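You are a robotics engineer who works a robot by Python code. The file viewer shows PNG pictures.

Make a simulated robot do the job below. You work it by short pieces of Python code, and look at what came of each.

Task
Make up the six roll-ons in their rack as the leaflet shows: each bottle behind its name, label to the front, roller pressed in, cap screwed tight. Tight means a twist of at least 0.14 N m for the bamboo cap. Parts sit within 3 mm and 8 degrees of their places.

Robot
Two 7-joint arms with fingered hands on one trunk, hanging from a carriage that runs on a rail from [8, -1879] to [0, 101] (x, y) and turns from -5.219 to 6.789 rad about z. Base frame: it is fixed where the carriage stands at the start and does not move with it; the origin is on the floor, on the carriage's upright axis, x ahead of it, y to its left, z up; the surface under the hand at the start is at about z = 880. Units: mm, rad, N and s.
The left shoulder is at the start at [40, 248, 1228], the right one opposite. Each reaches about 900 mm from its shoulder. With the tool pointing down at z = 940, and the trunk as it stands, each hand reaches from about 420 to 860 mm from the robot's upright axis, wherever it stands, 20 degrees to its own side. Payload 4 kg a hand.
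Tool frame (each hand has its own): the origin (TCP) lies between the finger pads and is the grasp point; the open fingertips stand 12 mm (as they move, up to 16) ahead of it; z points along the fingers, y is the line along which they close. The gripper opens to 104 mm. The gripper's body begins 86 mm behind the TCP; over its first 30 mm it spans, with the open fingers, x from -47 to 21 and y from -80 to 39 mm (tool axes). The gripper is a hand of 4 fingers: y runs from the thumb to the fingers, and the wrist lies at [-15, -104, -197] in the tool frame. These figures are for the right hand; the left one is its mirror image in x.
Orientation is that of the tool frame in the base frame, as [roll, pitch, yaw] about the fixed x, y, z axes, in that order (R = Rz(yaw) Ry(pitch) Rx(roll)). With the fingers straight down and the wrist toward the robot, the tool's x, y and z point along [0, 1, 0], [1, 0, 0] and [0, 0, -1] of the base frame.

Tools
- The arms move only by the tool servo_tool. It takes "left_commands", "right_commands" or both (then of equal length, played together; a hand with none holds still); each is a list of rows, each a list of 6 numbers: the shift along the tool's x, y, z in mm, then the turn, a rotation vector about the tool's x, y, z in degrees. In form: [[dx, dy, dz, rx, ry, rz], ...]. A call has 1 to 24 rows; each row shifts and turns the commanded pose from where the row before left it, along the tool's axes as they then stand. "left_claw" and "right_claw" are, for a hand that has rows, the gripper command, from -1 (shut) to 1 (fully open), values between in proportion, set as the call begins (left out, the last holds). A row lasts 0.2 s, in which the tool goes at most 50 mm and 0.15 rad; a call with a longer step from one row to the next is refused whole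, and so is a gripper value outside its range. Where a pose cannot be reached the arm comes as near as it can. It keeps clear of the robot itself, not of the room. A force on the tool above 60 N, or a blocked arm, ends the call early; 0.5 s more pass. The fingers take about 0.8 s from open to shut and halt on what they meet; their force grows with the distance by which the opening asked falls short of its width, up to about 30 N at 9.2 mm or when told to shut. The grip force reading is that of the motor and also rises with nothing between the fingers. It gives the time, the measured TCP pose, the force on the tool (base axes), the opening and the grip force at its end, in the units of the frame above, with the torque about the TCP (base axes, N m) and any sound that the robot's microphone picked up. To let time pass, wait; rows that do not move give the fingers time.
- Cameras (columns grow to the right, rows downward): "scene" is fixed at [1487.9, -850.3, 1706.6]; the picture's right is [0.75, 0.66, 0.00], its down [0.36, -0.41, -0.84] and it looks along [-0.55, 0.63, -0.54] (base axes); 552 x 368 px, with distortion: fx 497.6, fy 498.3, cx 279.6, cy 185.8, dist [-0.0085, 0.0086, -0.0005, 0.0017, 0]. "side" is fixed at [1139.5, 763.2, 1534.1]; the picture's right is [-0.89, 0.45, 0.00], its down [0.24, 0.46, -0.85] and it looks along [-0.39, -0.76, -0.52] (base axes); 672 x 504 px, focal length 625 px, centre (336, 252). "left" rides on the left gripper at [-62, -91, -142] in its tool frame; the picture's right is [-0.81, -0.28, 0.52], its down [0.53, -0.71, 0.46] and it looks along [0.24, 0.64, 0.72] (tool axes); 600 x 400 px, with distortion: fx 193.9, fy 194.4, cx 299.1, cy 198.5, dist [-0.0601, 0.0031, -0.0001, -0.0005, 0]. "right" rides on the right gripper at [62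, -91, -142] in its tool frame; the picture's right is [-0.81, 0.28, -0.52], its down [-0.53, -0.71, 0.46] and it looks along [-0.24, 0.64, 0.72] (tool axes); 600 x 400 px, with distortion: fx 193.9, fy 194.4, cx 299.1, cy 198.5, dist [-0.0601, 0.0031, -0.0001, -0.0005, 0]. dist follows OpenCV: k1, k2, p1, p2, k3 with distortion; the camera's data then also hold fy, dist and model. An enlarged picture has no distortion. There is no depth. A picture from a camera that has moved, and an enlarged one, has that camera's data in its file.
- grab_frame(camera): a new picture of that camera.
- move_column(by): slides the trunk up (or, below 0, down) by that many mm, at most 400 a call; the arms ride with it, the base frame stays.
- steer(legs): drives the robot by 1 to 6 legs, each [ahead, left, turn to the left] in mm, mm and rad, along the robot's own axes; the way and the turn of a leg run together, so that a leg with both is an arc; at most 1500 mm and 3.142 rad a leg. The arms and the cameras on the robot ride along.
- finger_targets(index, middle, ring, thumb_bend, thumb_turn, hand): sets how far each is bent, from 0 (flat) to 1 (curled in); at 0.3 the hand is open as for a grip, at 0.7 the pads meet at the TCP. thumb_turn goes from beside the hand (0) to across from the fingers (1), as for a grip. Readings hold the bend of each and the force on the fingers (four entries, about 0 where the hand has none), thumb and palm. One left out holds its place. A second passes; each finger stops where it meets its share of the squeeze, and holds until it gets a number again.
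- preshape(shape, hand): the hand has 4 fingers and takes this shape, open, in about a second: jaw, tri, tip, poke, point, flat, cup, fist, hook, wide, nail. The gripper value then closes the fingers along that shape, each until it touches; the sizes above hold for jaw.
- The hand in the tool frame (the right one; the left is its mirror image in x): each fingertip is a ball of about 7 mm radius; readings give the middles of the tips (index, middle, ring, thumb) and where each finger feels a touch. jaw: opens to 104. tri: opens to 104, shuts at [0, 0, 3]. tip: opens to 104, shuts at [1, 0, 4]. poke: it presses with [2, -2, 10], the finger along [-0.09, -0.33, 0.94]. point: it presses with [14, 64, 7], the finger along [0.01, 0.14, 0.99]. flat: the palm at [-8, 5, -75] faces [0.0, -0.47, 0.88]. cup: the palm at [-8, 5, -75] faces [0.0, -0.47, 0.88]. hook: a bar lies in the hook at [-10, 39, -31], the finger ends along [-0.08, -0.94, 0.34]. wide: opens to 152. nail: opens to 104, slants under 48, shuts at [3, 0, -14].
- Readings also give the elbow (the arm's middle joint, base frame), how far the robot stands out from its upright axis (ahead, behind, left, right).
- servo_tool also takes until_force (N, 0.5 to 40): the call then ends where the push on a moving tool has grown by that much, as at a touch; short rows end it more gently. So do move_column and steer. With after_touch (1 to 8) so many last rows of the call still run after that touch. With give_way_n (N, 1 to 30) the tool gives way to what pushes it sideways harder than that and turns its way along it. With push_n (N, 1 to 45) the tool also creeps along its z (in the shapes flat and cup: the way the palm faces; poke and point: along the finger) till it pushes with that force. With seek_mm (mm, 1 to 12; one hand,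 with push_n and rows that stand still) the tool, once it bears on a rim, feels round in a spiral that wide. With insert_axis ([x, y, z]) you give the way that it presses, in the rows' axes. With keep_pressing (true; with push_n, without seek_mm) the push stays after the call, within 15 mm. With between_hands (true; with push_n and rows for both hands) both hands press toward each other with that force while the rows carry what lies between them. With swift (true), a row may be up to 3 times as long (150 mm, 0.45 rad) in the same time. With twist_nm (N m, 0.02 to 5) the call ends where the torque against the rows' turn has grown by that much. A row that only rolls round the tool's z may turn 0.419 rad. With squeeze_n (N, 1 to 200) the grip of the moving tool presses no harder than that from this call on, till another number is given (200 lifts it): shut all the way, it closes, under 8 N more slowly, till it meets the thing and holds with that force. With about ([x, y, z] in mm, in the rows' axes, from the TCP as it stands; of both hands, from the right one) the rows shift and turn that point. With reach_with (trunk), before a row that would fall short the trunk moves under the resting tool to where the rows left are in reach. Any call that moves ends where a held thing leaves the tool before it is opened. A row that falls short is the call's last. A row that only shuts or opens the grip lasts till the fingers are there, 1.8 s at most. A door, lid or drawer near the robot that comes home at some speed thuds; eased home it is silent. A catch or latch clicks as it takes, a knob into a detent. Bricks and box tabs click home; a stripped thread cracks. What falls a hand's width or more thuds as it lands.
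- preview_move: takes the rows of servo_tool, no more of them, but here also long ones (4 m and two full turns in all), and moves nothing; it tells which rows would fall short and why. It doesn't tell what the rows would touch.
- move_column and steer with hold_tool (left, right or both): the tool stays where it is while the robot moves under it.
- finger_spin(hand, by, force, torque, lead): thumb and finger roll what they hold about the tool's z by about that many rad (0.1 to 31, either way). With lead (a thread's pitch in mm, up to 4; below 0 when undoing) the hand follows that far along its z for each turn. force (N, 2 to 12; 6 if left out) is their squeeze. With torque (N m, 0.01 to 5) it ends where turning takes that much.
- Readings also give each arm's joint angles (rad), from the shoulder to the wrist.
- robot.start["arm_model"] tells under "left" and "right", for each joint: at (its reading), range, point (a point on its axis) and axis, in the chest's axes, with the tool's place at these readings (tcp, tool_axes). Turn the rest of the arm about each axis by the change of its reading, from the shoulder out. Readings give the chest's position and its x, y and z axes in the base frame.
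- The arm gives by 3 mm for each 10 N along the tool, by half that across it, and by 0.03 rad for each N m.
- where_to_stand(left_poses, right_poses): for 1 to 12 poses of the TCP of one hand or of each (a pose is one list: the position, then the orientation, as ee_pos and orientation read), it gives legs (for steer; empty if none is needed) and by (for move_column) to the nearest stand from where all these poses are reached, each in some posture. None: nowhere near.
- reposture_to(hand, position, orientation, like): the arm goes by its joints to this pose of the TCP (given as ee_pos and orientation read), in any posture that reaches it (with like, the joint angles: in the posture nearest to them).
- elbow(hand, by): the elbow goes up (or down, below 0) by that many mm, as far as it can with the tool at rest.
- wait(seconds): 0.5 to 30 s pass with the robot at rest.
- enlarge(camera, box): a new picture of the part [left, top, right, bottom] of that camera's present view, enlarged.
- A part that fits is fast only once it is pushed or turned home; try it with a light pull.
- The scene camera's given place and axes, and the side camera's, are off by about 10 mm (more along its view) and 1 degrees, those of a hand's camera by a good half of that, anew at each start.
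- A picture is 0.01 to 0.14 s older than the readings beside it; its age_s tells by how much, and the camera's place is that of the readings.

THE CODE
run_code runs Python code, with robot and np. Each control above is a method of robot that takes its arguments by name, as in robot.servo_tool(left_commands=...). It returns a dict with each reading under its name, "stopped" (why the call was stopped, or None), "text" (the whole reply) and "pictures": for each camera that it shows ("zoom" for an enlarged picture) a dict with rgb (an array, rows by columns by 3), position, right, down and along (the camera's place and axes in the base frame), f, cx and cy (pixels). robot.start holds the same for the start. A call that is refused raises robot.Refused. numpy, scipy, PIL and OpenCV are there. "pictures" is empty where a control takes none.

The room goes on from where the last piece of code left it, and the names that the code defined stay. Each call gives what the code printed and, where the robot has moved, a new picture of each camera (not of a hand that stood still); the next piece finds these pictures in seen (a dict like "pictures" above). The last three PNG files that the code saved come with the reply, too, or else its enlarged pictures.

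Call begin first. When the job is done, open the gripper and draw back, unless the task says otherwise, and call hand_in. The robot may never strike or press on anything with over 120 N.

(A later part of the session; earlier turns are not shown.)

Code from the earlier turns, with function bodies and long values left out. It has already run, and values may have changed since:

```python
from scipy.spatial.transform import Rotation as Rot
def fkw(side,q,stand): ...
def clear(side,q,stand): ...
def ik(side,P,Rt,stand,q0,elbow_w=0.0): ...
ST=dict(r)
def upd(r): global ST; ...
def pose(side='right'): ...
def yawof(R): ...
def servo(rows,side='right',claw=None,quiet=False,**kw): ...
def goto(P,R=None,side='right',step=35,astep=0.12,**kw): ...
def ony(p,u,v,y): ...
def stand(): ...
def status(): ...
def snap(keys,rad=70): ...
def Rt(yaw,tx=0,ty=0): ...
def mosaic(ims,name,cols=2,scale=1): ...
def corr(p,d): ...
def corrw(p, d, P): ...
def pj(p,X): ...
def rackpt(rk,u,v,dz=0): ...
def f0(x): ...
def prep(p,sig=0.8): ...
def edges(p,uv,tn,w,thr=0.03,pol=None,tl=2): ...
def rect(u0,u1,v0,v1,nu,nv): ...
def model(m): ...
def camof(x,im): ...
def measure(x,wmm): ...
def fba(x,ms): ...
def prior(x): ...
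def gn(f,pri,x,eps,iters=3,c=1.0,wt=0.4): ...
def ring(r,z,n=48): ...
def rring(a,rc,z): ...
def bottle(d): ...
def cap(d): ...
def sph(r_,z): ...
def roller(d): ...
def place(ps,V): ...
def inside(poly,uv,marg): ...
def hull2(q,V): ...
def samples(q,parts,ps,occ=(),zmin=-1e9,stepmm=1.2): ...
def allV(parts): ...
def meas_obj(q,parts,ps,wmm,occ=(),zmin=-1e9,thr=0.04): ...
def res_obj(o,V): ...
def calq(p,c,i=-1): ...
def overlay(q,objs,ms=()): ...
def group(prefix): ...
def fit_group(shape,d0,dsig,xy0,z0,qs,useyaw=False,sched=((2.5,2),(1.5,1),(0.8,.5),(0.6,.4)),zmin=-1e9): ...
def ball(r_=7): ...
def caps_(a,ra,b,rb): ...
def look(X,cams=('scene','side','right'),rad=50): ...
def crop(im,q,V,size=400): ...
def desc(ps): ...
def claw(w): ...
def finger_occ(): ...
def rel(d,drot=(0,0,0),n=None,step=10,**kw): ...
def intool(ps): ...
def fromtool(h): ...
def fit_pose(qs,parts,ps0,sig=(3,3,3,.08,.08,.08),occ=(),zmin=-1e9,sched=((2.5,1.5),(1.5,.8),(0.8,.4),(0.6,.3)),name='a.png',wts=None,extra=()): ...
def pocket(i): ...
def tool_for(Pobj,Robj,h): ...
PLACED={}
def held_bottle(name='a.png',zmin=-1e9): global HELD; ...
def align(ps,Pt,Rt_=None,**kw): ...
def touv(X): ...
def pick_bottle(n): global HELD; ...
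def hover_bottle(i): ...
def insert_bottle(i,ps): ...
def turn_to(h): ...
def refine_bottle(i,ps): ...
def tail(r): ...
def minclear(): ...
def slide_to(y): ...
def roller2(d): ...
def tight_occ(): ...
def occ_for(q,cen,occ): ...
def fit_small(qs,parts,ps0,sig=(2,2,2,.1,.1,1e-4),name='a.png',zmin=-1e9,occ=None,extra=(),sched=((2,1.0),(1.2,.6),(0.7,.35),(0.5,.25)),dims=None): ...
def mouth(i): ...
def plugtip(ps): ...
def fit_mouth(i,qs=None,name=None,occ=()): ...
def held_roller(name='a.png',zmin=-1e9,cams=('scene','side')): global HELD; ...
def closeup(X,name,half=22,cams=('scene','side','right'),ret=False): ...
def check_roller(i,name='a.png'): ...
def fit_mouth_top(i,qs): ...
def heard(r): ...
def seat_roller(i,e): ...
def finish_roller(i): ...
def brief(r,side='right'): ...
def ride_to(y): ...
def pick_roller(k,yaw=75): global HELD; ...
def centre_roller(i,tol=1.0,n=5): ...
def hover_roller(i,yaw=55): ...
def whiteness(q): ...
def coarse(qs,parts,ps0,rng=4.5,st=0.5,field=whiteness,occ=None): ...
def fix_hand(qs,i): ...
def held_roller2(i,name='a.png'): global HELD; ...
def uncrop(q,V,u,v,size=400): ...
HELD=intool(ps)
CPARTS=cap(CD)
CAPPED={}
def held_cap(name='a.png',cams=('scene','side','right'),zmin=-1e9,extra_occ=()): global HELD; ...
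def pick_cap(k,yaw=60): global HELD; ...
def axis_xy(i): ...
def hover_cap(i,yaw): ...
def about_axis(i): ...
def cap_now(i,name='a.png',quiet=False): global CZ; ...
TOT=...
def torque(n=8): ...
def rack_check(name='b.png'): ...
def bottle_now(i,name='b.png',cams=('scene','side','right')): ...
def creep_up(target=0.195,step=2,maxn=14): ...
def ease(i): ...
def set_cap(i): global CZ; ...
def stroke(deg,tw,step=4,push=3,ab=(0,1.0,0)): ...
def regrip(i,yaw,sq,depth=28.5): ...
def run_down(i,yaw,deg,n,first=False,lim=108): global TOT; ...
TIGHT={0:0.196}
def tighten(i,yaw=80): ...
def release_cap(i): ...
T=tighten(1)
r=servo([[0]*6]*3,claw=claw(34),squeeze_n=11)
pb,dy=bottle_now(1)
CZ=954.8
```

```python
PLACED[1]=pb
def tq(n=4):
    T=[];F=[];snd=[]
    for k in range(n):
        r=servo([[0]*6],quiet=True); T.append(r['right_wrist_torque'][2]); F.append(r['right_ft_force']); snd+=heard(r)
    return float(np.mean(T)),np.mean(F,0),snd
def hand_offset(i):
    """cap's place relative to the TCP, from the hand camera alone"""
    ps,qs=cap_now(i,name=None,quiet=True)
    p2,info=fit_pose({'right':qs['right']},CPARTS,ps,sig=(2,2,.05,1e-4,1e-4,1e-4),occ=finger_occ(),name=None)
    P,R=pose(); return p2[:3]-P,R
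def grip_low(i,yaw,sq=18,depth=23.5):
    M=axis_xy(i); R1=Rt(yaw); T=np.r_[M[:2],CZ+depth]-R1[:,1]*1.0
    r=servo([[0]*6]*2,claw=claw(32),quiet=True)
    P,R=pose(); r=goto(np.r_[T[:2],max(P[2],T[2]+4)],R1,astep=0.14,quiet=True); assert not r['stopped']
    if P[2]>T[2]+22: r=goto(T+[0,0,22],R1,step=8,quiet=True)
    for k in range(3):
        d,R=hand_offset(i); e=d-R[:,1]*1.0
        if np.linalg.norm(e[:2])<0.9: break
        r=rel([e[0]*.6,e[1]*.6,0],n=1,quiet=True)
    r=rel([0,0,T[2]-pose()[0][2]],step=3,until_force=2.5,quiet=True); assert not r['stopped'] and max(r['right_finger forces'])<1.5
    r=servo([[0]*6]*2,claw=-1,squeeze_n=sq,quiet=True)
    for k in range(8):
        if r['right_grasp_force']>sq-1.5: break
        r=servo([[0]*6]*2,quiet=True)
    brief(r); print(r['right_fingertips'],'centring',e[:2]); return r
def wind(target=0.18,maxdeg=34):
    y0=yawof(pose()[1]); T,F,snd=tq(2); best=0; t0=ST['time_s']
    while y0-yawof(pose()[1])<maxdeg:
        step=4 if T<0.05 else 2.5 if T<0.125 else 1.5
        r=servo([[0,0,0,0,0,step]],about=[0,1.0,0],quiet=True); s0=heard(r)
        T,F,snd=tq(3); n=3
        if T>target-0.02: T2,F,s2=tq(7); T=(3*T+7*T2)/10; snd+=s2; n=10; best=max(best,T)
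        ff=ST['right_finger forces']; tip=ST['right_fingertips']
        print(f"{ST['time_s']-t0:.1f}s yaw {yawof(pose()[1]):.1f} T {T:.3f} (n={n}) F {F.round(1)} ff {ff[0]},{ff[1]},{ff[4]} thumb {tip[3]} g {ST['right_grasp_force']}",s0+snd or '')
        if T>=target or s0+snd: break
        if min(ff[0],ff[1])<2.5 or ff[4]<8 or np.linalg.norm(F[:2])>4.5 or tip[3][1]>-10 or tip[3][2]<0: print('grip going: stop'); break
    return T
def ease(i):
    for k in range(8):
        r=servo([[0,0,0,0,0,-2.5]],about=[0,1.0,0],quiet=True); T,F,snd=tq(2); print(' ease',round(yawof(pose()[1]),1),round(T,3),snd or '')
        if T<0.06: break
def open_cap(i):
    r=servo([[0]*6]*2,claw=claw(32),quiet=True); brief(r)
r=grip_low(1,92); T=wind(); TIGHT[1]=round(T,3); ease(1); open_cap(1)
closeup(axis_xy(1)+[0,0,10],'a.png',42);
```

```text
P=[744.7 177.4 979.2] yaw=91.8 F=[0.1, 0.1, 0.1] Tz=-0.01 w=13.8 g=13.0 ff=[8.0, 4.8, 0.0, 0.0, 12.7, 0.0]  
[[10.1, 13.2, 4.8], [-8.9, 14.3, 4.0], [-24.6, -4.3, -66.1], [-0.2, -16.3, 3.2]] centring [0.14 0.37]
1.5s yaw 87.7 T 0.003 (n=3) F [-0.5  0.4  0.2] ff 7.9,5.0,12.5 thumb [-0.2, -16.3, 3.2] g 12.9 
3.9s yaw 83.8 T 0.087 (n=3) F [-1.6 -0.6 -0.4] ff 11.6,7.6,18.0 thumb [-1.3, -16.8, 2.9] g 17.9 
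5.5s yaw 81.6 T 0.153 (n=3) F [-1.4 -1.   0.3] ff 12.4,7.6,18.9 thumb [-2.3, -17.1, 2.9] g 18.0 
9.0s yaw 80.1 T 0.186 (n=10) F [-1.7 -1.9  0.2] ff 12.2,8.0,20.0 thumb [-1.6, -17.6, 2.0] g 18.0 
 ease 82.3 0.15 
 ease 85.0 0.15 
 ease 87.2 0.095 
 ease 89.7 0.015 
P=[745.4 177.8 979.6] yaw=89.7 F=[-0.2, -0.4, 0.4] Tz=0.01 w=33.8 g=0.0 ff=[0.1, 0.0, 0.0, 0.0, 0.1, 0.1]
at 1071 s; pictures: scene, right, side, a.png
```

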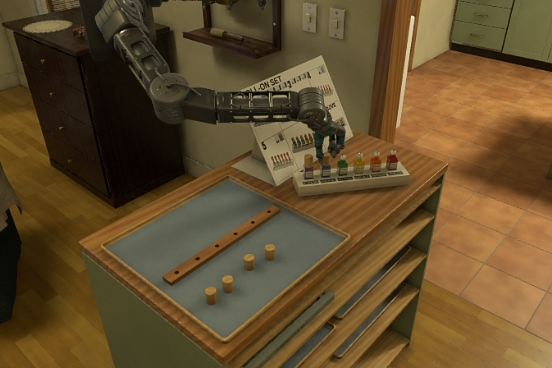

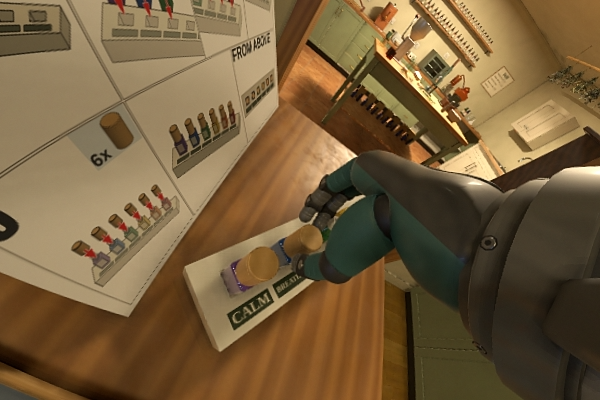

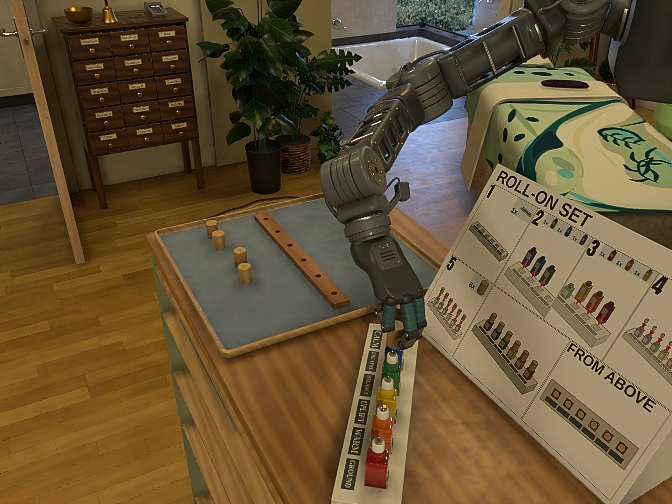

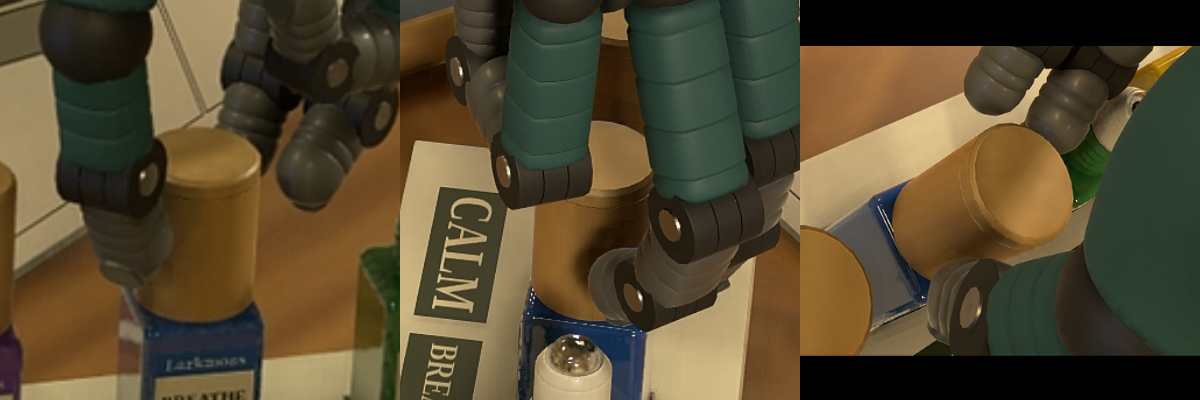

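```python
def leave_cap(i):
    r=rel([0,0,26],step=5,until_force=3,quiet=True); assert not r['stopped']; r=rel([0,0,30],step=15,quiet=True)
    pb,dy=bottle_now(i); PLACED[i]=pb
    ps,qs=cap_now(i,name=None); CAPPED[i]=ps
leave_cap(1)
r=goto((800,60,1035),Rt(65)); r=goto((835,-90,1020),Rt(60)); slide_to(-100)
ps=pick_cap(3)
r=goto((810,30,1035),Rt(68)); slide_to(60); turn_to(0.95)
r=upd(robot.elbow(hand='right',by=30)); status()
ps=hover_cap(2,90)
ps=set_cap(2)
```

```text
bottle 1 pos=[743.81 176.82 893.82] tilt(x,y deg)=[0.09 0.24] yaw=-38.5 off pocket [-0.71  0.57] yaw off -0.8 {'scene': (106, 0.04), 'side': (15, 0.19), 'right': (28, 0.17), 'handoff': [-0.1, 0.1, 0.0]}
cap pos=[743.88 177.52 954.73] tilt(x,y deg)=[0.04 0.1 ] yaw=-0.0 rel [ -0.03   0.4  -12.28] {'scene': (93, 0.12), 'side': (88, 0.12), 'right': (64, 0.1), 'handoff': [-0.1, -0.3, 0.0]}
P=[ 799.4   60.4 1035.9] yaw=65.0 F=[0.0, 0.2, 0.5] Tz=-0.02 w=33.8 g=0.1 ff=[0.1, 0.0, 0.0, 0.0, 0.1, 0.0]  
P=[ 832.8  -88.8 1020. ] yaw=60.1 F=[-0.3, -0.3, -0.6] Tz=0.03 w=33.7 g=0.0 ff=[0.0, 0.0, 0.1, 0.0, 0.1, 0.0]  
P=[ 833.4  -88.1 1021.1] yaw=59.9 F=[-1.1, 0.2, 0.0] Tz=0.0 w=33.7 g=0.0 ff=[0.0, 0.0, 0.0, 0.0, 0.0, 0.0]  
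stand [-101.7    0.8 1334.3] q [0.682, 1.166, -0.609, 1.148, 1.538, -0.963, -0.515] elbow [494.6, -368.6, 1235.3] {'upper': 425, 'fore': 380, 'hand': 281, 'cam': 298} Lelbow [-159.9, 420.4, 1262.1]
>> 
stand [-101.8    0.8 1334.3] q [0.494, 1.22, -0.517, 1.011, 1.756, -0.909, -0.801] elbow [478.9, -394.0, 1234.8] {'upper': 439, 'fore': 432, 'hand': 332, 'cam': 358} Lelbow [-159.9, 420.4, 1262.1]
P=[ 844.5 -176.1  937.9] yaw=59.9 F=[-0.6, -0.8, -0.3] Tz=0.0 w=35.2 g=0.1 ff=[0.0, 0.0, 0.0, 0.0, 0.0, 0.0]  
offset [  2.41  -1.28 -52.48] {'right': (52, 0.09), 'handoff': [0.0, -0.0, 0.0]}
offset [ -1.83  -0.31 -53.38] {'right': (57, 0.07), 'handoff': [-0.0, -0.0, 0.0]}
offset [  0.05   0.43 -52.39] {'right': (56, 0.04), 'handoff': [0.0, -0.0, 0.0]}
P=[ 846.4 -176.7  916. ] yaw=59.9 F=[0.0, 0.5, 0.2] Tz=-0.04 w=35.2 g=0.1 ff=[0.1, 0.0, 0.0, 0.0, 0.0, 0.1]  
P=[ 846.3 -176.8  915.9] yaw=59.9 F=[-0.6, 0.7, 0.7] Tz=-0.02 w=17.7 g=8.7 ff=[3.5, 4.9, 0.0, 0.0, 8.0, 0.0]  
[[8.4, 14.9, 4.2], [-8.9, 17.4, 3.6], [-24.4, -5.2, -64.4], [-0.1, -17.4, 3.2]]
P=[ 844.1 -177.6  965.2] yaw=60.2 F=[0.7, 0.5, -1.2] Tz=0.01 w=16.9 g=8.5 ff=[3.8, 5.0, 0.0, 0.0, 7.8, 0.0]  
pos=[ 845.71 -176.78  934.79] tilt(x,y deg)=[ 0.44 -0.04] yaw=0.3 {'scene': (50, 0.06), 'side': (36, 0.04), 'right': (23, 0.06), 'handoff': [0.3, -0.1, 0.1]}
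   in tool [-1.12  1.53 30.4 ] tilt [-0.17  0.16]
P=[ 810.6   30.1 1033.2] yaw=67.9 F=[0.0, 0.4, -0.3] Tz=0.01 w=16.4 g=9.5 ff=[3.3, 4.8, 0.0, 0.0, 7.7, 0.1]  
P=[ 809.7   30.7 1033.9] yaw=68.0 F=[0.0, -0.5, -0.1] Tz=-0.02 w=17.8 g=8.8 ff=[4.6, 5.6, 0.0, 0.0, 8.2, 0.1]  
stand [  60.9    0.8 1333.6] q [0.504, 1.297, -0.496, 1.23, 1.742, -0.993, -0.719] elbow [480.8, -243.3, 1255.1] {'upper': 311, 'fore': 282, 'hand': 222, 'cam': 231} Lelbow [-163.0, 580.3, 1263.9]
>> 
stand [  60.8     0.95 1333.6 ] q [0.161, 1.735, -0.661, 1.339, 2.452, -0.661, -0.984] elbow [497.5, -224.7, 1372.0] {'upper': 319, 'fore': 302, 'hand': 223, 'cam': 231} Lelbow [-237.4, 552.1, 1263.2]
stand [  61.4     0.95 1335.7 ] q [-0.112, 1.812, -0.51, 1.335, 2.676, -0.611, -1.112] elbow [503.4, -208.7, 1394.3] {'upper': 321, 'fore': 303, 'hand': 223, 'cam': 231} Lelbow [-239.9, 550.7, 1263.9]
P=[ 774.3  215.2 1035.9] yaw=90.1 F=[-0.1, -0.8, -0.3] Tz=-0.02 w=16.5 g=9.1 ff=[2.4, 5.8, 0.1, 0.0, 7.6, 0.0]  
stand [  61.4     0.95 1329.5 ] q [-1.087, 2.016, 0.517, 1.187, 2.709, -0.74, -1.208] elbow [543.1, -98.0, 1377.1] {'upper': 268, 'fore': 241, 'hand': 188, 'cam': 205} Lelbow [-234.6, 552.4, 1261.9]
pos=[777.21 219.29 989.69] tilt(x,y deg)=[0.85 0.05] yaw=30.2 {'scene': (36, 0.19), 'side': (43, 0.05), 'right': (24, 0.04), 'handoff': [-0.4, 0.2, -0.0]}
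   in tool [-2.49  2.41 30.31] tilt [-0.9   0.01]
err [ -1.94  -0.52 -22.65]
pos=[776.35 218.95 989.43] tilt(x,y deg)=[ 1.46 -0.27] yaw=30.2 {'scene': (36, 0.15), 'side': (43, 0.07), 'right': (23, 0.4), 'handoff': [-1.0, 0.3, -0.2]}
   in tool [-1.42  3.17 30.77] tilt [-1.52 -0.31]
err [ -1.08  -0.17 -22.39]
pos=[775.46 218.5  989.07] tilt(x,y deg)=[1.11 0.33] yaw=30.1 {'scene': (34, 0.28), 'side': (44, 0.06), 'right': (23, 0.16), 'handoff': [-0.7, 0.4, 0.0]}
   in tool [-3.03  2.72 30.13] tilt [-1.17  0.3 ]
err [ -0.19   0.28 -22.03]
P=[ 769.5  216.2 1003.6] yaw=89.6 F=[-0.3, 0.3, -0.7] Tz=-0.02 w=16.5 g=8.8 ff=[2.9, 6.2, 0.1, 0.0, 8.4, 0.1]  
P=[ 770.1  215.4 1001.1] yaw=89.5 F=[-0.1, 1.2, -0.6] Tz=0.01 w=16.6 g=8.7 ff=[3.0, 6.2, 0.0, 0.0, 8.3, 0.0]  
pos=[773.03 217.37 970.74] tilt(x,y deg)=[-0.08  0.4 ] yaw=29.6 {'scene': (46, 0.13), 'side': (43, 0.06), 'right': (23, 0.22), 'handoff': [-0.4, 0.8, 0.3]}
   in tool [-2.67  2.2  30.37] tilt [-0.37  0.02]
rel mouth [-2.25 -1.41  3.7 ]
at 1108 s; pictures: scene, right, left, side, b.png, c.png, a.png
```

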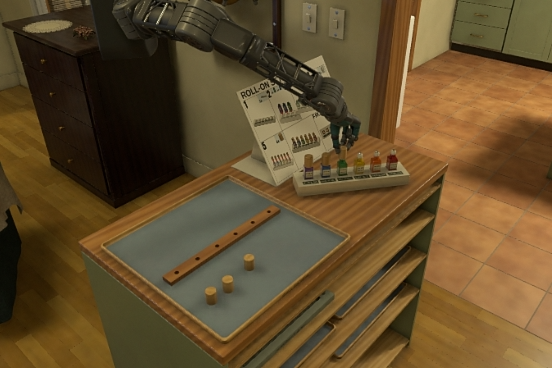

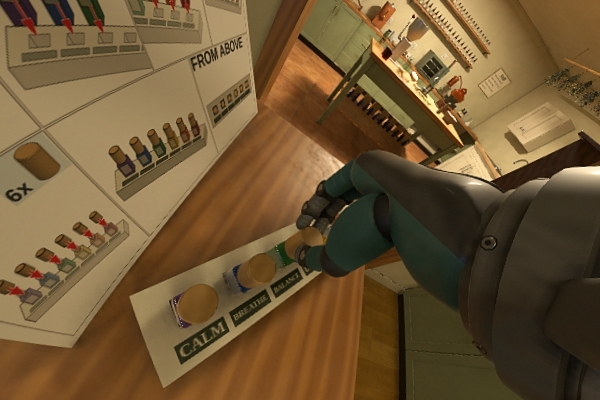

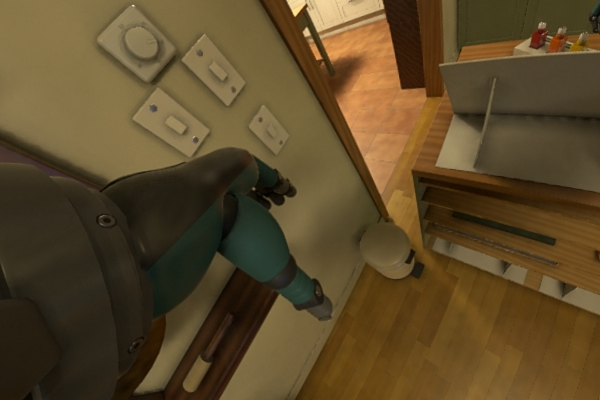

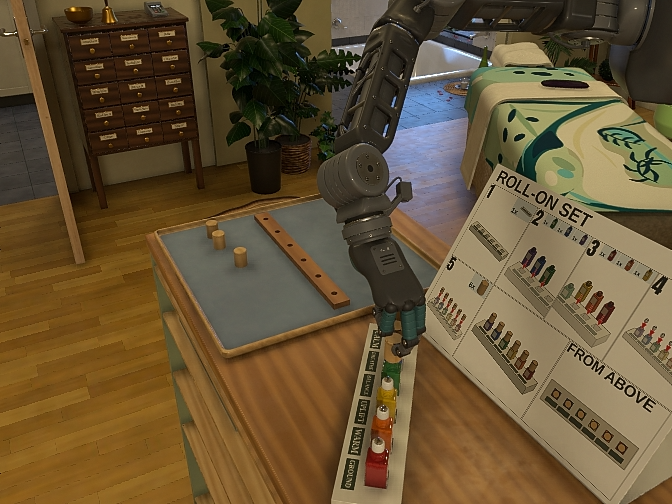

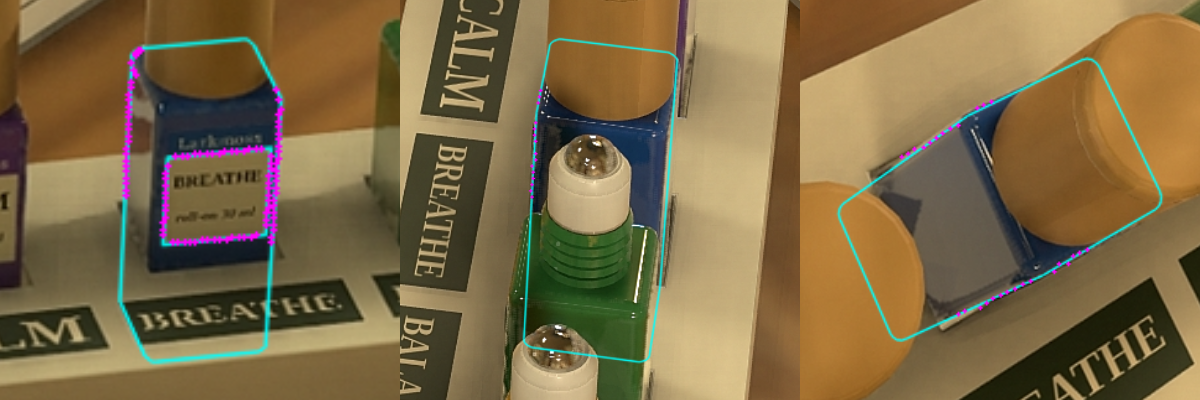

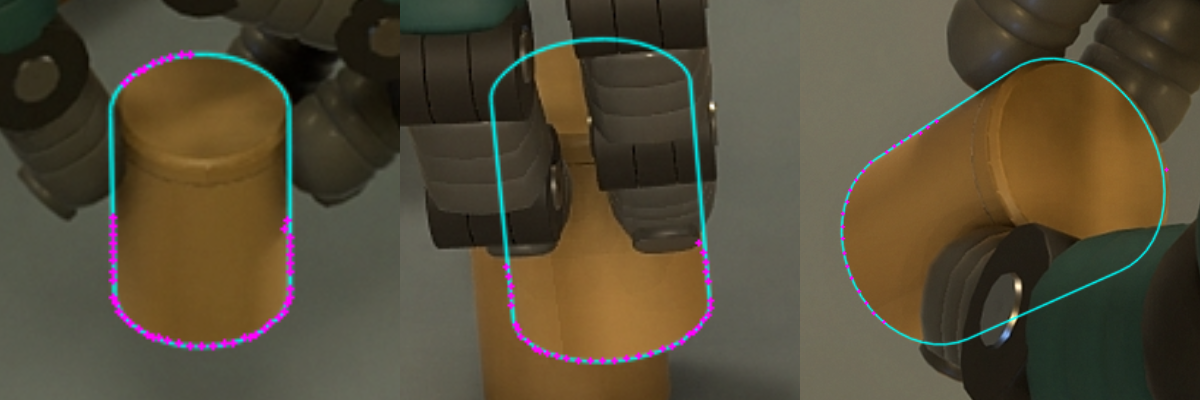

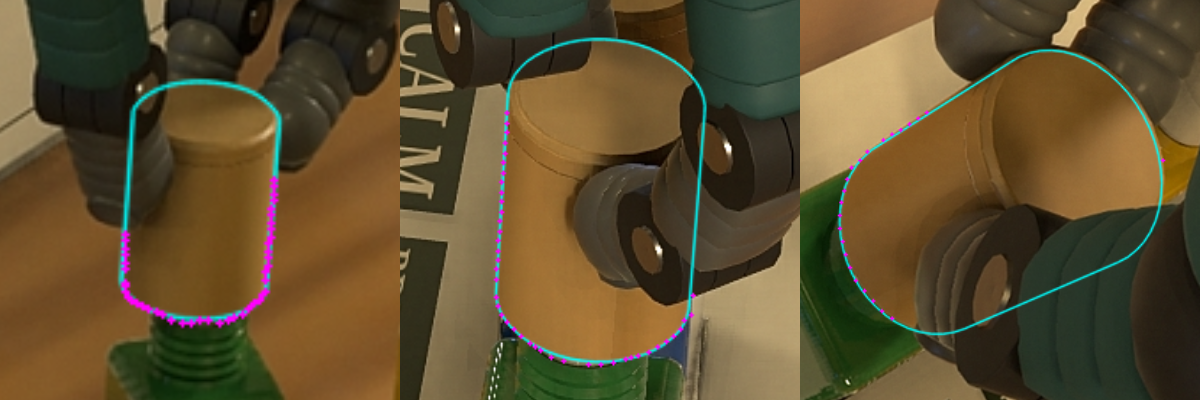

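```python
tail(r); status()
r=rel([0,0,38],step=6); tail(r); status()
r=goto((800,150,1045),Rt(65)); status()
r=upd(robot.elbow(hand='right',by=-90)); status(); tail(r)
turn_to(0.8)
r=upd(robot.elbow(hand='right',by=50)); status(); tail(r)
```

```text
>> 
stand [  61.5     0.95 1336.  ] q [-1.176, 2.058, 0.485, 1.171, 2.845, -0.66, -1.312] elbow [548.0, -83.1, 1373.3] {'upper': 261, 'fore': 226, 'hand': 168, 'cam': 183} Lelbow [-239.5, 551.3, 1266.1]
P=[ 768.9  214.3 1038. ] yaw=89.4 F=[0.6, 0.1, 0.3] Tz=0.02 w=16.6 g=9.3 ff=[3.0, 6.1, 0.0, 0.0, 8.4, 0.0]  
>> 
stand [  60.9     0.95 1333.1 ] q [-1.047, 2.023, 0.463, 1.223, 2.717, -0.705, -1.196] elbow [547.2, -97.5, 1389.1] {'upper': 274, 'fore': 243, 'hand': 185, 'cam': 200} Lelbow [-237.3, 550.3, 1263.8]
P=[ 800.8  152.4 1045.6] yaw=65.2 F=[0.5, -1.3, -0.4] Tz=-0.01 w=16.6 g=9.1 ff=[2.8, 6.1, 0.0, 0.0, 8.4, 0.0]  
stand [  61.7     0.95 1336.8 ] q [-0.731, 1.874, 0.201, 1.368, 2.361, -0.515, -0.644] elbow [526.0, -155.1, 1393.7] {'upper': 301, 'fore': 258, 'hand': 217, 'cam': 205} Lelbow [-242.8, 552.9, 1265.2]
stand [  63.2     0.95 1333.2 ] q [-0.979, 1.731, 0.63, 1.37, 2.037, -0.641, -0.485] elbow [526.2, -178.4, 1348.5] {'upper': 290, 'fore': 250, 'hand': 218, 'cam': 206} Lelbow [-238.4, 551.7, 1262.7]
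>> 
stand [  61.6    0.8 1334.5] q [-1.18, 2.054, 0.693, 1.234, 2.335, -0.565, -0.618] elbow [518.6, -158.4, 1377.2] {'upper': 304, 'fore': 251, 'hand': 217, 'cam': 205} Lelbow [-166.1, 580.9, 1263.6]
stand [  61.4    0.8 1334.4] q [-1.023, 2.203, 0.332, 1.234, 2.801, -0.478, -0.885] elbow [519.1, -125.2, 1413.2] {'upper': 310, 'fore': 256, 'hand': 217, 'cam': 204} Lelbow [-166.1, 580.9, 1263.6]
>>
at 1115 s; pictures: scene, right, left, side
```

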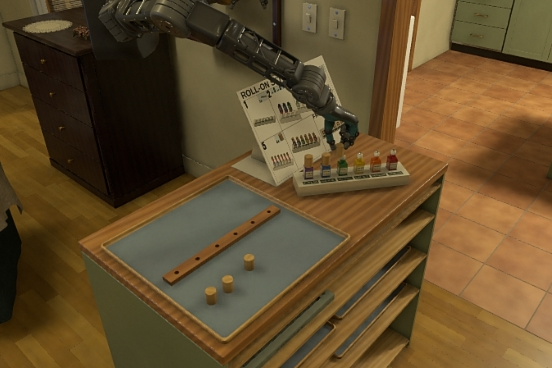

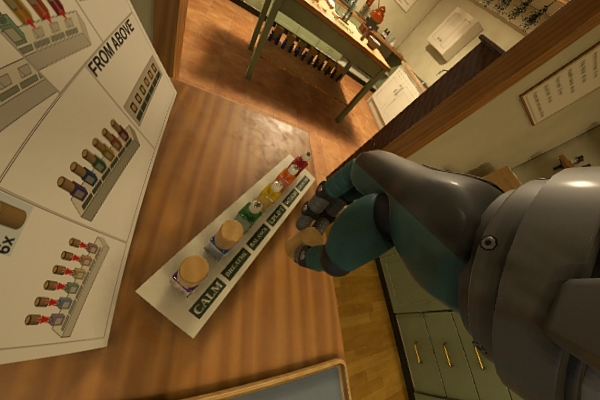

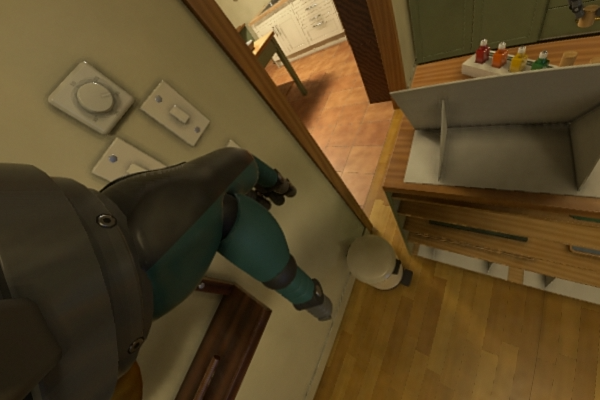

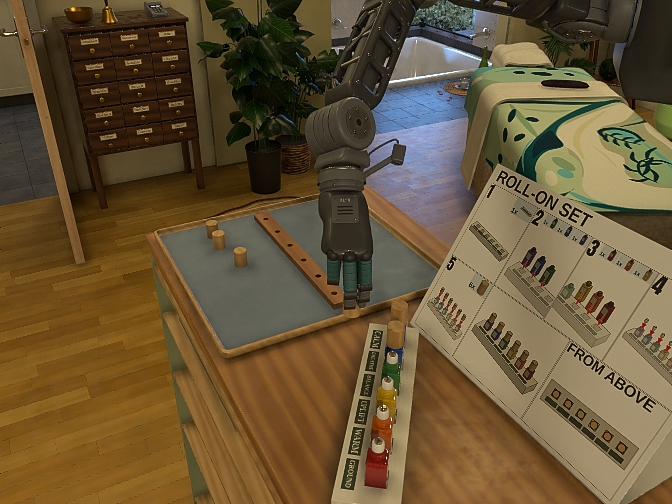

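```python
r=goto((800,50,1120),Rt(60)); r=goto((790,-100,1170),Rt(45)); tail(r); status()
P,R=pose(); qn=np.array(ST['right_joint angles'])
qt,e=ik('right',P,R,stand(),np.array([1.1,1.5,-1.1,1.3,1.6,-0.9,-0.3])); print(qt,e)
for s_ in np.linspace(0,1,7):
    q=qn+(qt-qn)*s_; p,Rr,pts=fkw('right',q,stand()); print(p.round(),np.degrees(np.arccos(-Rr[2,2])).round(),pts[3].round(),clear('right',q,stand()))
```

```text
P=[ 800.    52.1 1119.9] yaw=60.0 F=[0.2, 0.3, -0.5] Tz=-0.02 w=15.4 g=9.1 ff=[3.1, 5.6, 0.0, 0.0, 7.8, 0.0]  
P=[ 791.4 -101.8 1168.3] yaw=44.7 F=[0.1, 0.2, 0.4] Tz=0.0 w=15.4 g=8.9 ff=[3.1, 5.6, 0.1, 0.0, 7.9, 0.1]  
>> 
stand [  61.3    0.8 1332.9] q [0.283, 2.054, -0.723, 1.518, 2.45, -0.649, -0.585] elbow [409.4, -297.3, 1465.7] {'upper': 374, 'fore': 404, 'hand': 319, 'cam': 314} Lelbow [-163.1, 579.1, 1264.2]
[ 1.16  1.82 -1.18  1.52  1.87 -0.94 -0.32] 0.0007390375674915565
[ 792. -102. 1169.] 0.0 [ 409. -299. 1467.] {'upper': 374, 'fore': 404, 'hand': 319, 'cam': 314}
[ 789. -112. 1169.] 1.0 [ 403. -314. 1450.] {'upper': 374, 'fore': 409, 'hand': 323, 'cam': 320}
[ 787. -118. 1167.] 1.0 [ 399. -326. 1433.] {'upper': 374, 'fore': 411, 'hand': 324, 'cam': 323}
[ 785. -120. 1165.] 2.0 [ 398. -333. 1414.] {'upper': 374, 'fore': 410, 'hand': 323, 'cam': 323}
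[ 786. -117. 1164.] 2.0 [ 399. -338. 1396.] {'upper': 374, 'fore': 407, 'hand': 321, 'cam': 321}
[ 788. -111. 1165.] 1.0 [ 402. -339. 1379.] {'upper': 373, 'fore': 402, 'hand': 319, 'cam': 318}
[ 791. -102. 1168.] 0.0 [ 408. -337. 1365.] {'upper': 372, 'fore': 396, 'hand': 318, 'cam': 314}
at 1118 s; pictures: scene, right, side
```

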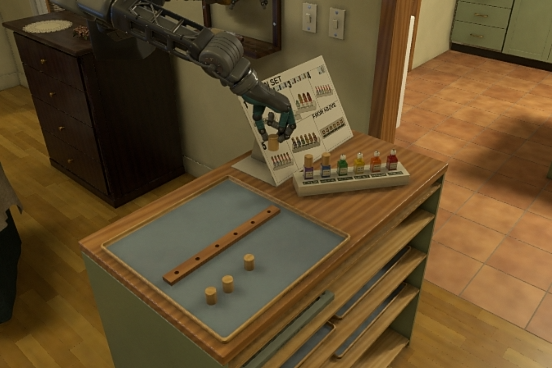

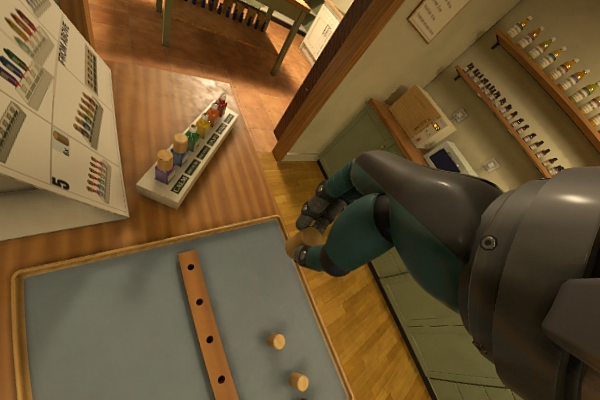

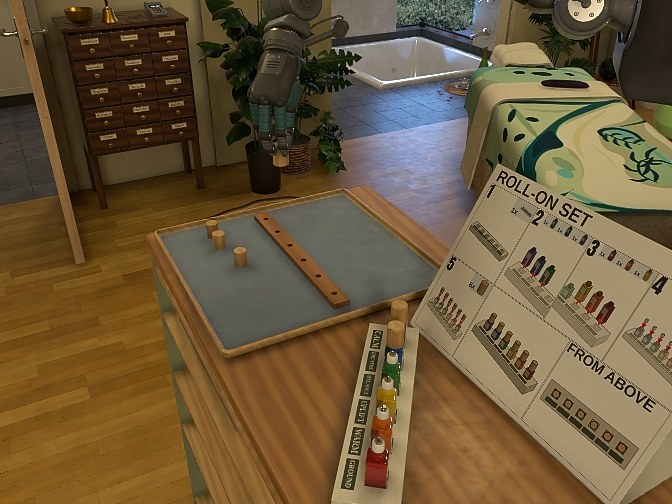

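```python
def repost(like):
    P,R=pose(); qt,e=ik('right',P,R,stand(),np.array(like))
    r=upd(robot.reposture_to(hand='right',position=[float(x) for x in P],orientation=[float(x) for x in ST['right_orientation']],like=[float(x) for x in qt])); brief(r); status(); return r
r=repost([1.2,1.6,-1.3,1.3,1.6,-0.9,-0.3])
r=goto((800,100,1050),Rt(65)); status(); turn_to(0.92)
ps=hover_cap(2,88)
assert ST['right_joint angles'][0]>0
ps=set_cap(2); status()
```

```text
P=[ 792.3 -102.6 1167.5] yaw=44.5 F=[-0.1, -0.2, -0.6] Tz=-0.01 w=15.4 g=9.4 ff=[2.9, 5.7, 0.0, 0.0, 7.8, 0.1]  
stand [  61.9    0.8 1331.6] q [1.187, 1.813, -1.199, 1.518, 1.857, -0.948, -0.316] elbow [406.9, -337.0, 1362.8] {'upper': 370, 'fore': 394, 'hand': 318, 'cam': 314} Lelbow [-163.8, 580.6, 1261.5]
P=[ 799.7  100.5 1050.3] yaw=65.0 F=[-1.4, 0.0, 0.2] Tz=0.03 w=15.4 g=8.0 ff=[2.9, 5.7, 0.0, 0.0, 7.9, 0.1]  
stand [  61.7    0.8 1329.8] q [1.223, 1.326, -1.361, 1.307, 1.808, -0.833, -0.483] elbow [501.1, -223.3, 1298.8] {'upper': 306, 'fore': 258, 'hand': 217, 'cam': 206} Lelbow [-163.8, 581.4, 1261.8]
stand [  61.8     0.92 1330.  ] q [1.145, 1.538, -1.354, 1.405, 1.892, -0.766, -0.508] elbow [500.5, -218.5, 1320.0] {'upper': 302, 'fore': 263, 'hand': 218, 'cam': 207} Lelbow [-222.5, 559.2, 1261.0]
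P=[ 771.6  215.9 1034.8] yaw=88.0 F=[-0.3, 0.1, 0.1] Tz=-0.03 w=15.3 g=8.9 ff=[2.9, 5.7, 0.0, 0.1, 7.8, 0.1]  
stand [  61.7     0.92 1330.  ] q [1.164, 1.23, -1.286, 1.19, 1.957, -0.951, -0.853] elbow [534.6, -132.5, 1281.1] {'upper': 238, 'fore': 209, 'hand': 186, 'cam': 200} Lelbow [-223.0, 559.8, 1262.3]
pos=[777.14 218.39 988.92] tilt(x,y deg)=[0.38 0.8 ] yaw=28.0 {'scene': (37, 0.18), 'side': (41, 0.06), 'right': (24, 0.21), 'handoff': [-0.9, 0.2, -0.2]}
   in tool [-3.65  0.8  28.89] tilt [-0.47  0.84]
err [ -1.86   0.39 -21.88]
pos=[775.87 218.33 989.25] tilt(x,y deg)=[-0.1   1.06] yaw=28.0 {'scene': (39, 0.19), 'side': (45, 0.08), 'right': (23, 0.12), 'handoff': [-1.0, 0.0, -0.4]}
   in tool [-3.51  2.98 29.75] tilt [0.02 1.03]
err [ -0.6    0.44 -22.21]
P=[ 772.9  217.5 1002.1] yaw=87.9 F=[-0.1, 0.4, 0.1] Tz=-0.02 w=15.3 g=8.7 ff=[2.8, 5.8, 0.1, 0.0, 7.8, 0.0]  
P=[772.5 217.6 992.6] yaw=87.9 F=[0.5, 0.3, 1.5] Tz=0.0 w=15.7 g=9.3 ff=[3.4, 5.9, 0.0, 0.0, 8.5, 0.1] STOP stopped in row 13 (right hand): the force on the tool changed by as mu 
pos=[775.92 220.15 962.36] tilt(x,y deg)=[0.44 0.03] yaw=28.0 {'scene': (41, 0.1), 'side': (44, 0.05), 'right': (21, 0.23), 'handoff': [0.2, 0.7, 0.4]}
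   in tool [-3.23  2.65 30.25] tilt [-0.61  0.08]
rel mouth [ 0.65  1.37 -4.68]
stand [  61.8     0.92 1329.9 ] q [1.086, 1.187, -1.278, 1.134, 1.984, -0.888, -0.915] elbow [532.3, -123.7, 1268.3] {'upper': 224, 'fore': 192, 'hand': 166, 'cam': 179} Lelbow [-221.4, 554.9, 1259.9]
at 1132 s; pictures: scene, right, left, side, a.png
```

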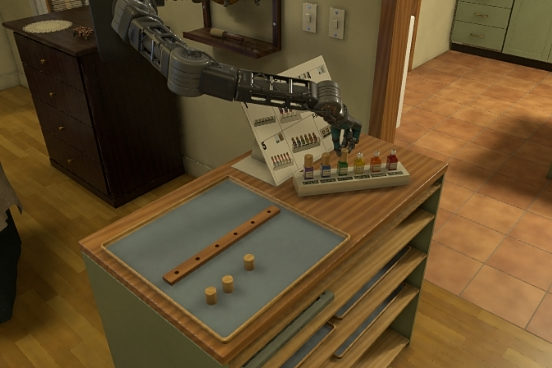

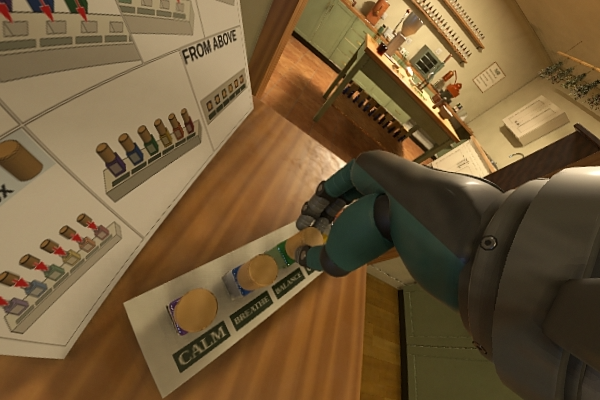

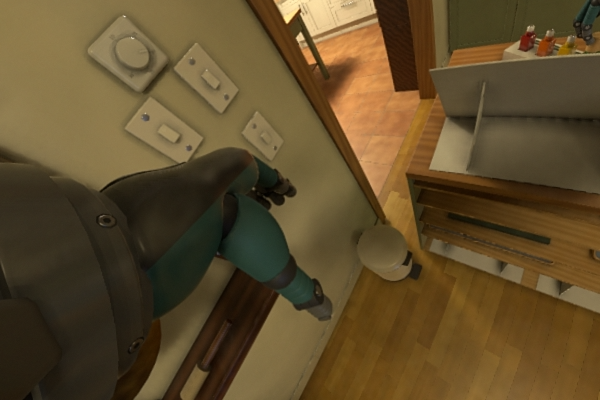

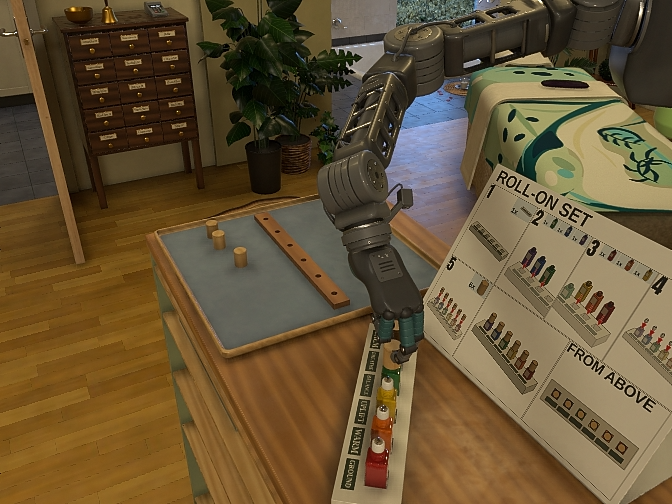

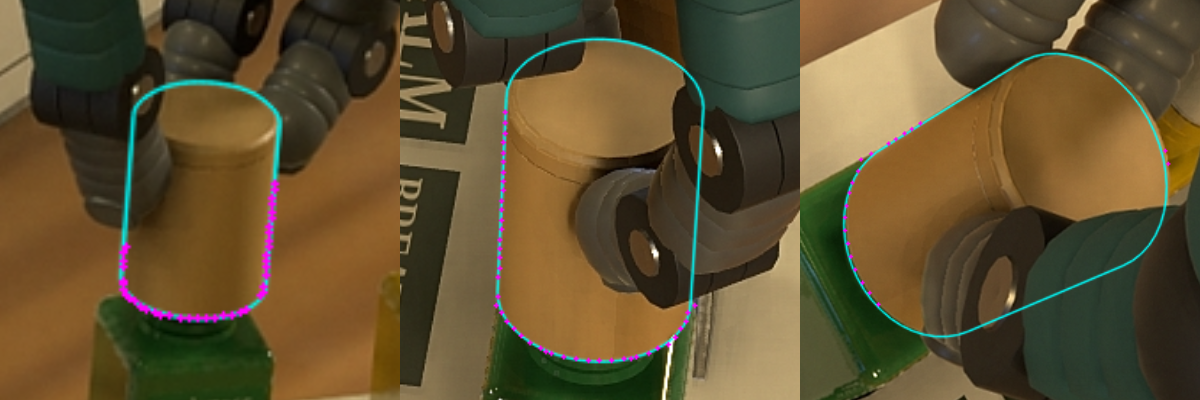

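```python
def run_down(i,yaw,deg,n,first=False,lim=112):
    global TOT
    if first: TOT=0
    zs=[CZ]
    for k in range(n):
        if not(first and k==0): regrip(i,yaw,11,depth=27.5)
        ab=(HELD[0][0]*.85,HELD[0][1]*.85,0) if first and k==0 else (0,1.0,0)
        r,d=stroke(deg,0.09,ab=ab); TOT+=d; ps,qs=cap_now(i,quiet=True); zs.append(CZ); ff=r['right_finger forces']
        print(f"turned {d:.0f} total {TOT:.0f} z {CZ:.2f} off {ps[:2]-axis_xy(i)[:2]} tilt {np.degrees(Rot.from_rotvec(ps[3:]).as_matrix()[:2,2])} Tz {r['right_wrist_torque'][2]} F {r['right_ft_force']} ff {ff[0]},{ff[1]},{ff[4]} q1 {r['right_joint angles'][0]} clear {minclear()}",heard(r) or '',r['stopped'] or '')
        if r['stopped'] or heard(r) or (len(zs)>2 and zs[-3]-CZ<0.25) or ff[4]<4 or d<deg-5 or np.linalg.norm(r['right_ft_force'][:2])>5: break
        if minclear()<lim:
            r2=servo([[0]*6]*2,claw=claw(33),quiet=True); r2=upd(robot.elbow(hand='right',by=35)); print('  elbow up',minclear(),ST['right_joint angles'][0])
            if minclear()<lim-8 or ST['right_joint angles'][0]<0: break
    return r
r=run_down(2,90,76,17,first=True)
```

```text
turned 76 total 76 z 961.40 off [-1.47  0.57] tilt [-0.09  0.81] Tz 0.01 F [1.0, -1.0, 2.9] ff 3.3,7.0,8.3 q1 1.112 clear 142  
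turned 76 total 152 z 961.04 off [-0.77 -0.57] tilt [0.08 0.61] Tz 0.01 F [0.5, -0.1, 1.3] ff 5.5,5.8,9.3 q1 1.051 clear 141  
turned 76 total 228 z 960.75 off [ 0.62 -1.3 ] tilt [ 0.23 -0.24] Tz 0.01 F [-0.4, 0.8, 2.9] ff 4.3,7.3,9.6 q1 1.005 clear 141  
turned 76 total 304 z 959.99 off [0.34 0.12] tilt [-0.13  0.01] Tz 0.05 F [-0.6, -1.1, 3.1] ff 6.7,4.9,10.7 q1 0.988 clear 141  
turned 76 total 380 z 959.58 off [-0.05  0.28] tilt [-0.52  0.08] Tz 0.02 F [0.6, 0.9, 2.4] ff 6.8,5.7,10.2 q1 0.962 clear 139  
turned 76 total 456 z 958.95 off [ 0.74 -0.58] tilt [0.38 0.19] Tz 0.02 F [-0.7, 1.2, 3.8] ff 7.5,5.0,11.1 q1 0.93 clear 139  
turned 76 total 532 z 958.40 off [-0.09 -0.55] tilt [0.19 0.39] Tz 0.0 F [0.5, 1.4, 3.1] ff 6.3,6.6,10.5 q1 0.916 clear 138  
turned 76 total 608 z 957.92 off [0.38 0.42] tilt [0.05 0.41] Tz -0.01 F [0.2, -0.8, 1.5] ff 4.7,5.1,9.7 q1 0.901 clear 136  
turned 76 total 684 z 957.43 off [-0.91  0.71] tilt [-0.13  0.16] Tz 0.0 F [1.2, -0.1, 3.7] ff 4.9,6.0,9.4 q1 0.846 clear 134  
turned 76 total 760 z 957.58 off [-1.27 -2.9 ] tilt [0.45 0.11] Tz 0.06 F [-0.2, 1.6, 2.9] ff 3.1,7.2,9.1 q1 0.798 clear 130  
turned 76 total 835 z 956.56 off [-0.8   0.76] tilt [-0.3   0.62] Tz 0.05 F [0.8, -0.3, 2.8] ff 6.6,5.8,11.2 q1 0.747 clear 129  
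turned 76 total 912 z 956.12 off [-0.36 -0.43] tilt [-0.34  0.06] Tz -0.02 F [1.3, 0.7, 3.7] ff 5.9,6.5,10.0 q1 0.707 clear 126  
turned 76 total 988 z 955.48 off [0.36 0.26] tilt [-0.22  0.18] Tz 0.02 F [-0.3, -0.5, 3.8] ff 5.6,6.3,11.0 q1 0.667 clear 123  
turned 76 total 1064 z 955.04 off [-0.2 -0. ] tilt [-0.19  0.43] Tz 0.01 F [1.8, 0.7, 3.2] ff 7.2,5.9,10.8 q1 0.639 clear 123  
turned 65 total 1129 z 954.73 off [ 0.1  -0.13] tilt [-0.02  0.15] Tz 0.16 F [1.5, 1.1, 0.4] ff 6.3,5.9,9.7 q1 0.593 clear 132  stopped in row 17 (right hand): the torque grew by the amount asked; the commanded pose is now the measured one
at 1277 s; pictures: scene, right, side, a.png
```

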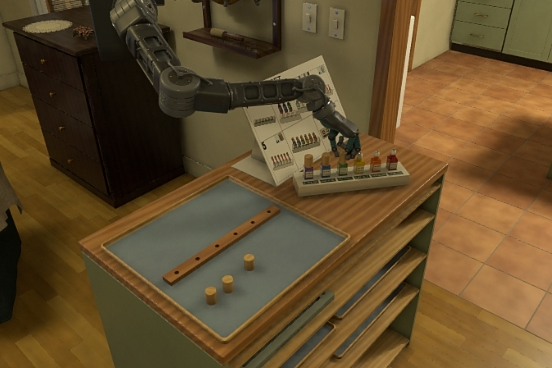

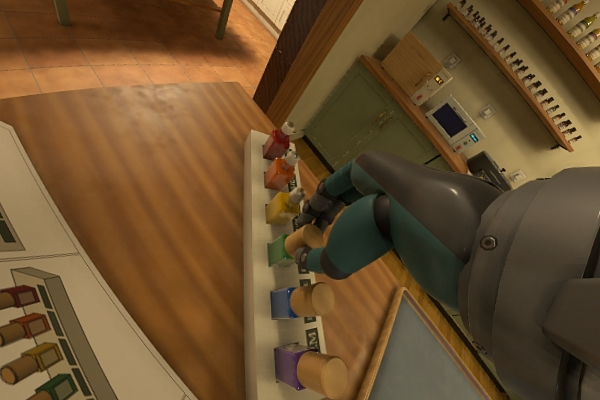

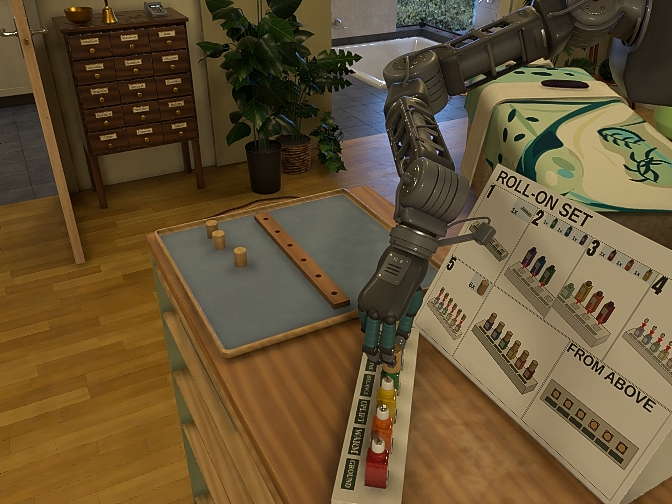

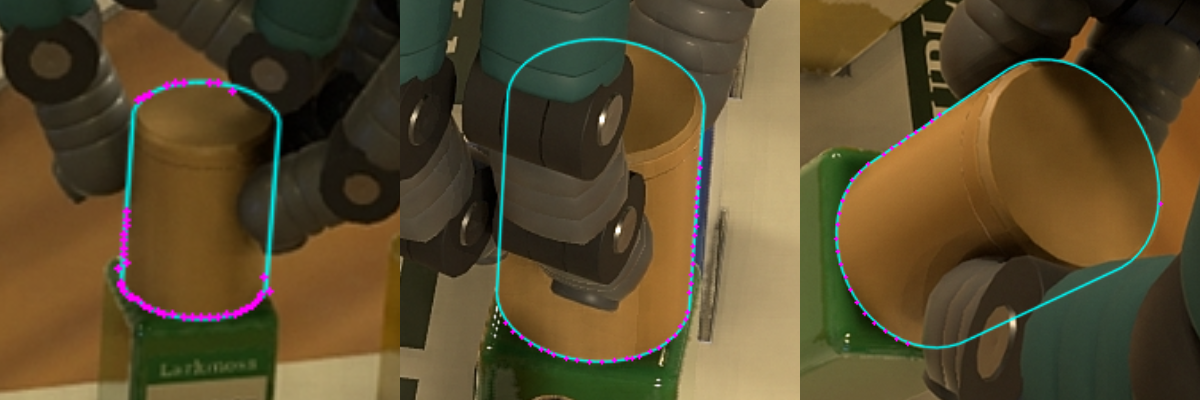

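```python
r=grip_low(2,90); T=wind(); TIGHT[2]=round(T,3); ease(2); open_cap(2)
if T>0.17: leave_cap(2)
print(TIGHT); status()
```

```text
P=[775.6 218.1 978.3] yaw=90.2 F=[-0.2, 0.2, 0.2] Tz=0.0 w=15.9 g=13.0 ff=[5.8, 6.9, 0.0, 0.0, 12.4, 0.0]  
[[9.0, 13.6, 3.9], [-8.5, 14.7, 3.9], [-25.2, -4.1, -65.9], [-0.7, -16.3, 3.4]] centring [0.49 0.57]
1.6s yaw 86.0 T 0.050 (n=3) F [-0.9 -0.2  0.6] ff 7.2,7.3,14.2 thumb [-2.3, -16.8, 3.2] g 14.6 
3.2s yaw 82.3 T 0.093 (n=3) F [-0.1 -0.7  0.4] ff 9.5,10.0,18.6 thumb [-2.2, -16.0, 3.5] g 17.8 
4.9s yaw 80.0 T 0.143 (n=3) F [-0.1 -1.  -0.2] ff 9.8,9.5,18.6 thumb [-0.9, -16.9, 3.2] g 17.5 
6.3s yaw 78.2 T 0.153 (n=3) F [ 1.6 -1.8  0.7] ff 10.1,9.7,19.1 thumb [-0.3, -16.0, 2.8] g 18.1 
11.3s yaw 76.8 T 0.088 (n=10) F [-2.8  5.4  1.3] ff 0.1,6.4,0.0 thumb [9.0, -0.3, -1.0] g 18.1 
grip going: stop
 ease 79.1 0.015 
P=[771.5 223.4 981.4] yaw=79.1 F=[-0.4, -0.8, 0.0] Tz=0.01 w=34.1 g=0.0 ff=[0.0, 0.0, 0.0, 0.0, 0.1, 0.0]  
{0: 0.196, 1: 0.186, 2: 0.088}
stand [  60.4     0.92 1333.7 ] q [0.663, 1.093, -0.661, 1.199, 1.59, -0.941, -0.66] elbow [516.9, -129.0, 1216.2] {'upper': 208, 'fore': 168, 'hand': 161, 'cam': 163} Lelbow [-223.8, 559.0, 1263.2]
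at 1303 s; pictures: scene, right, side, 1782_zoom.png, 1783_zoom.png, 1785_zoom.png
```

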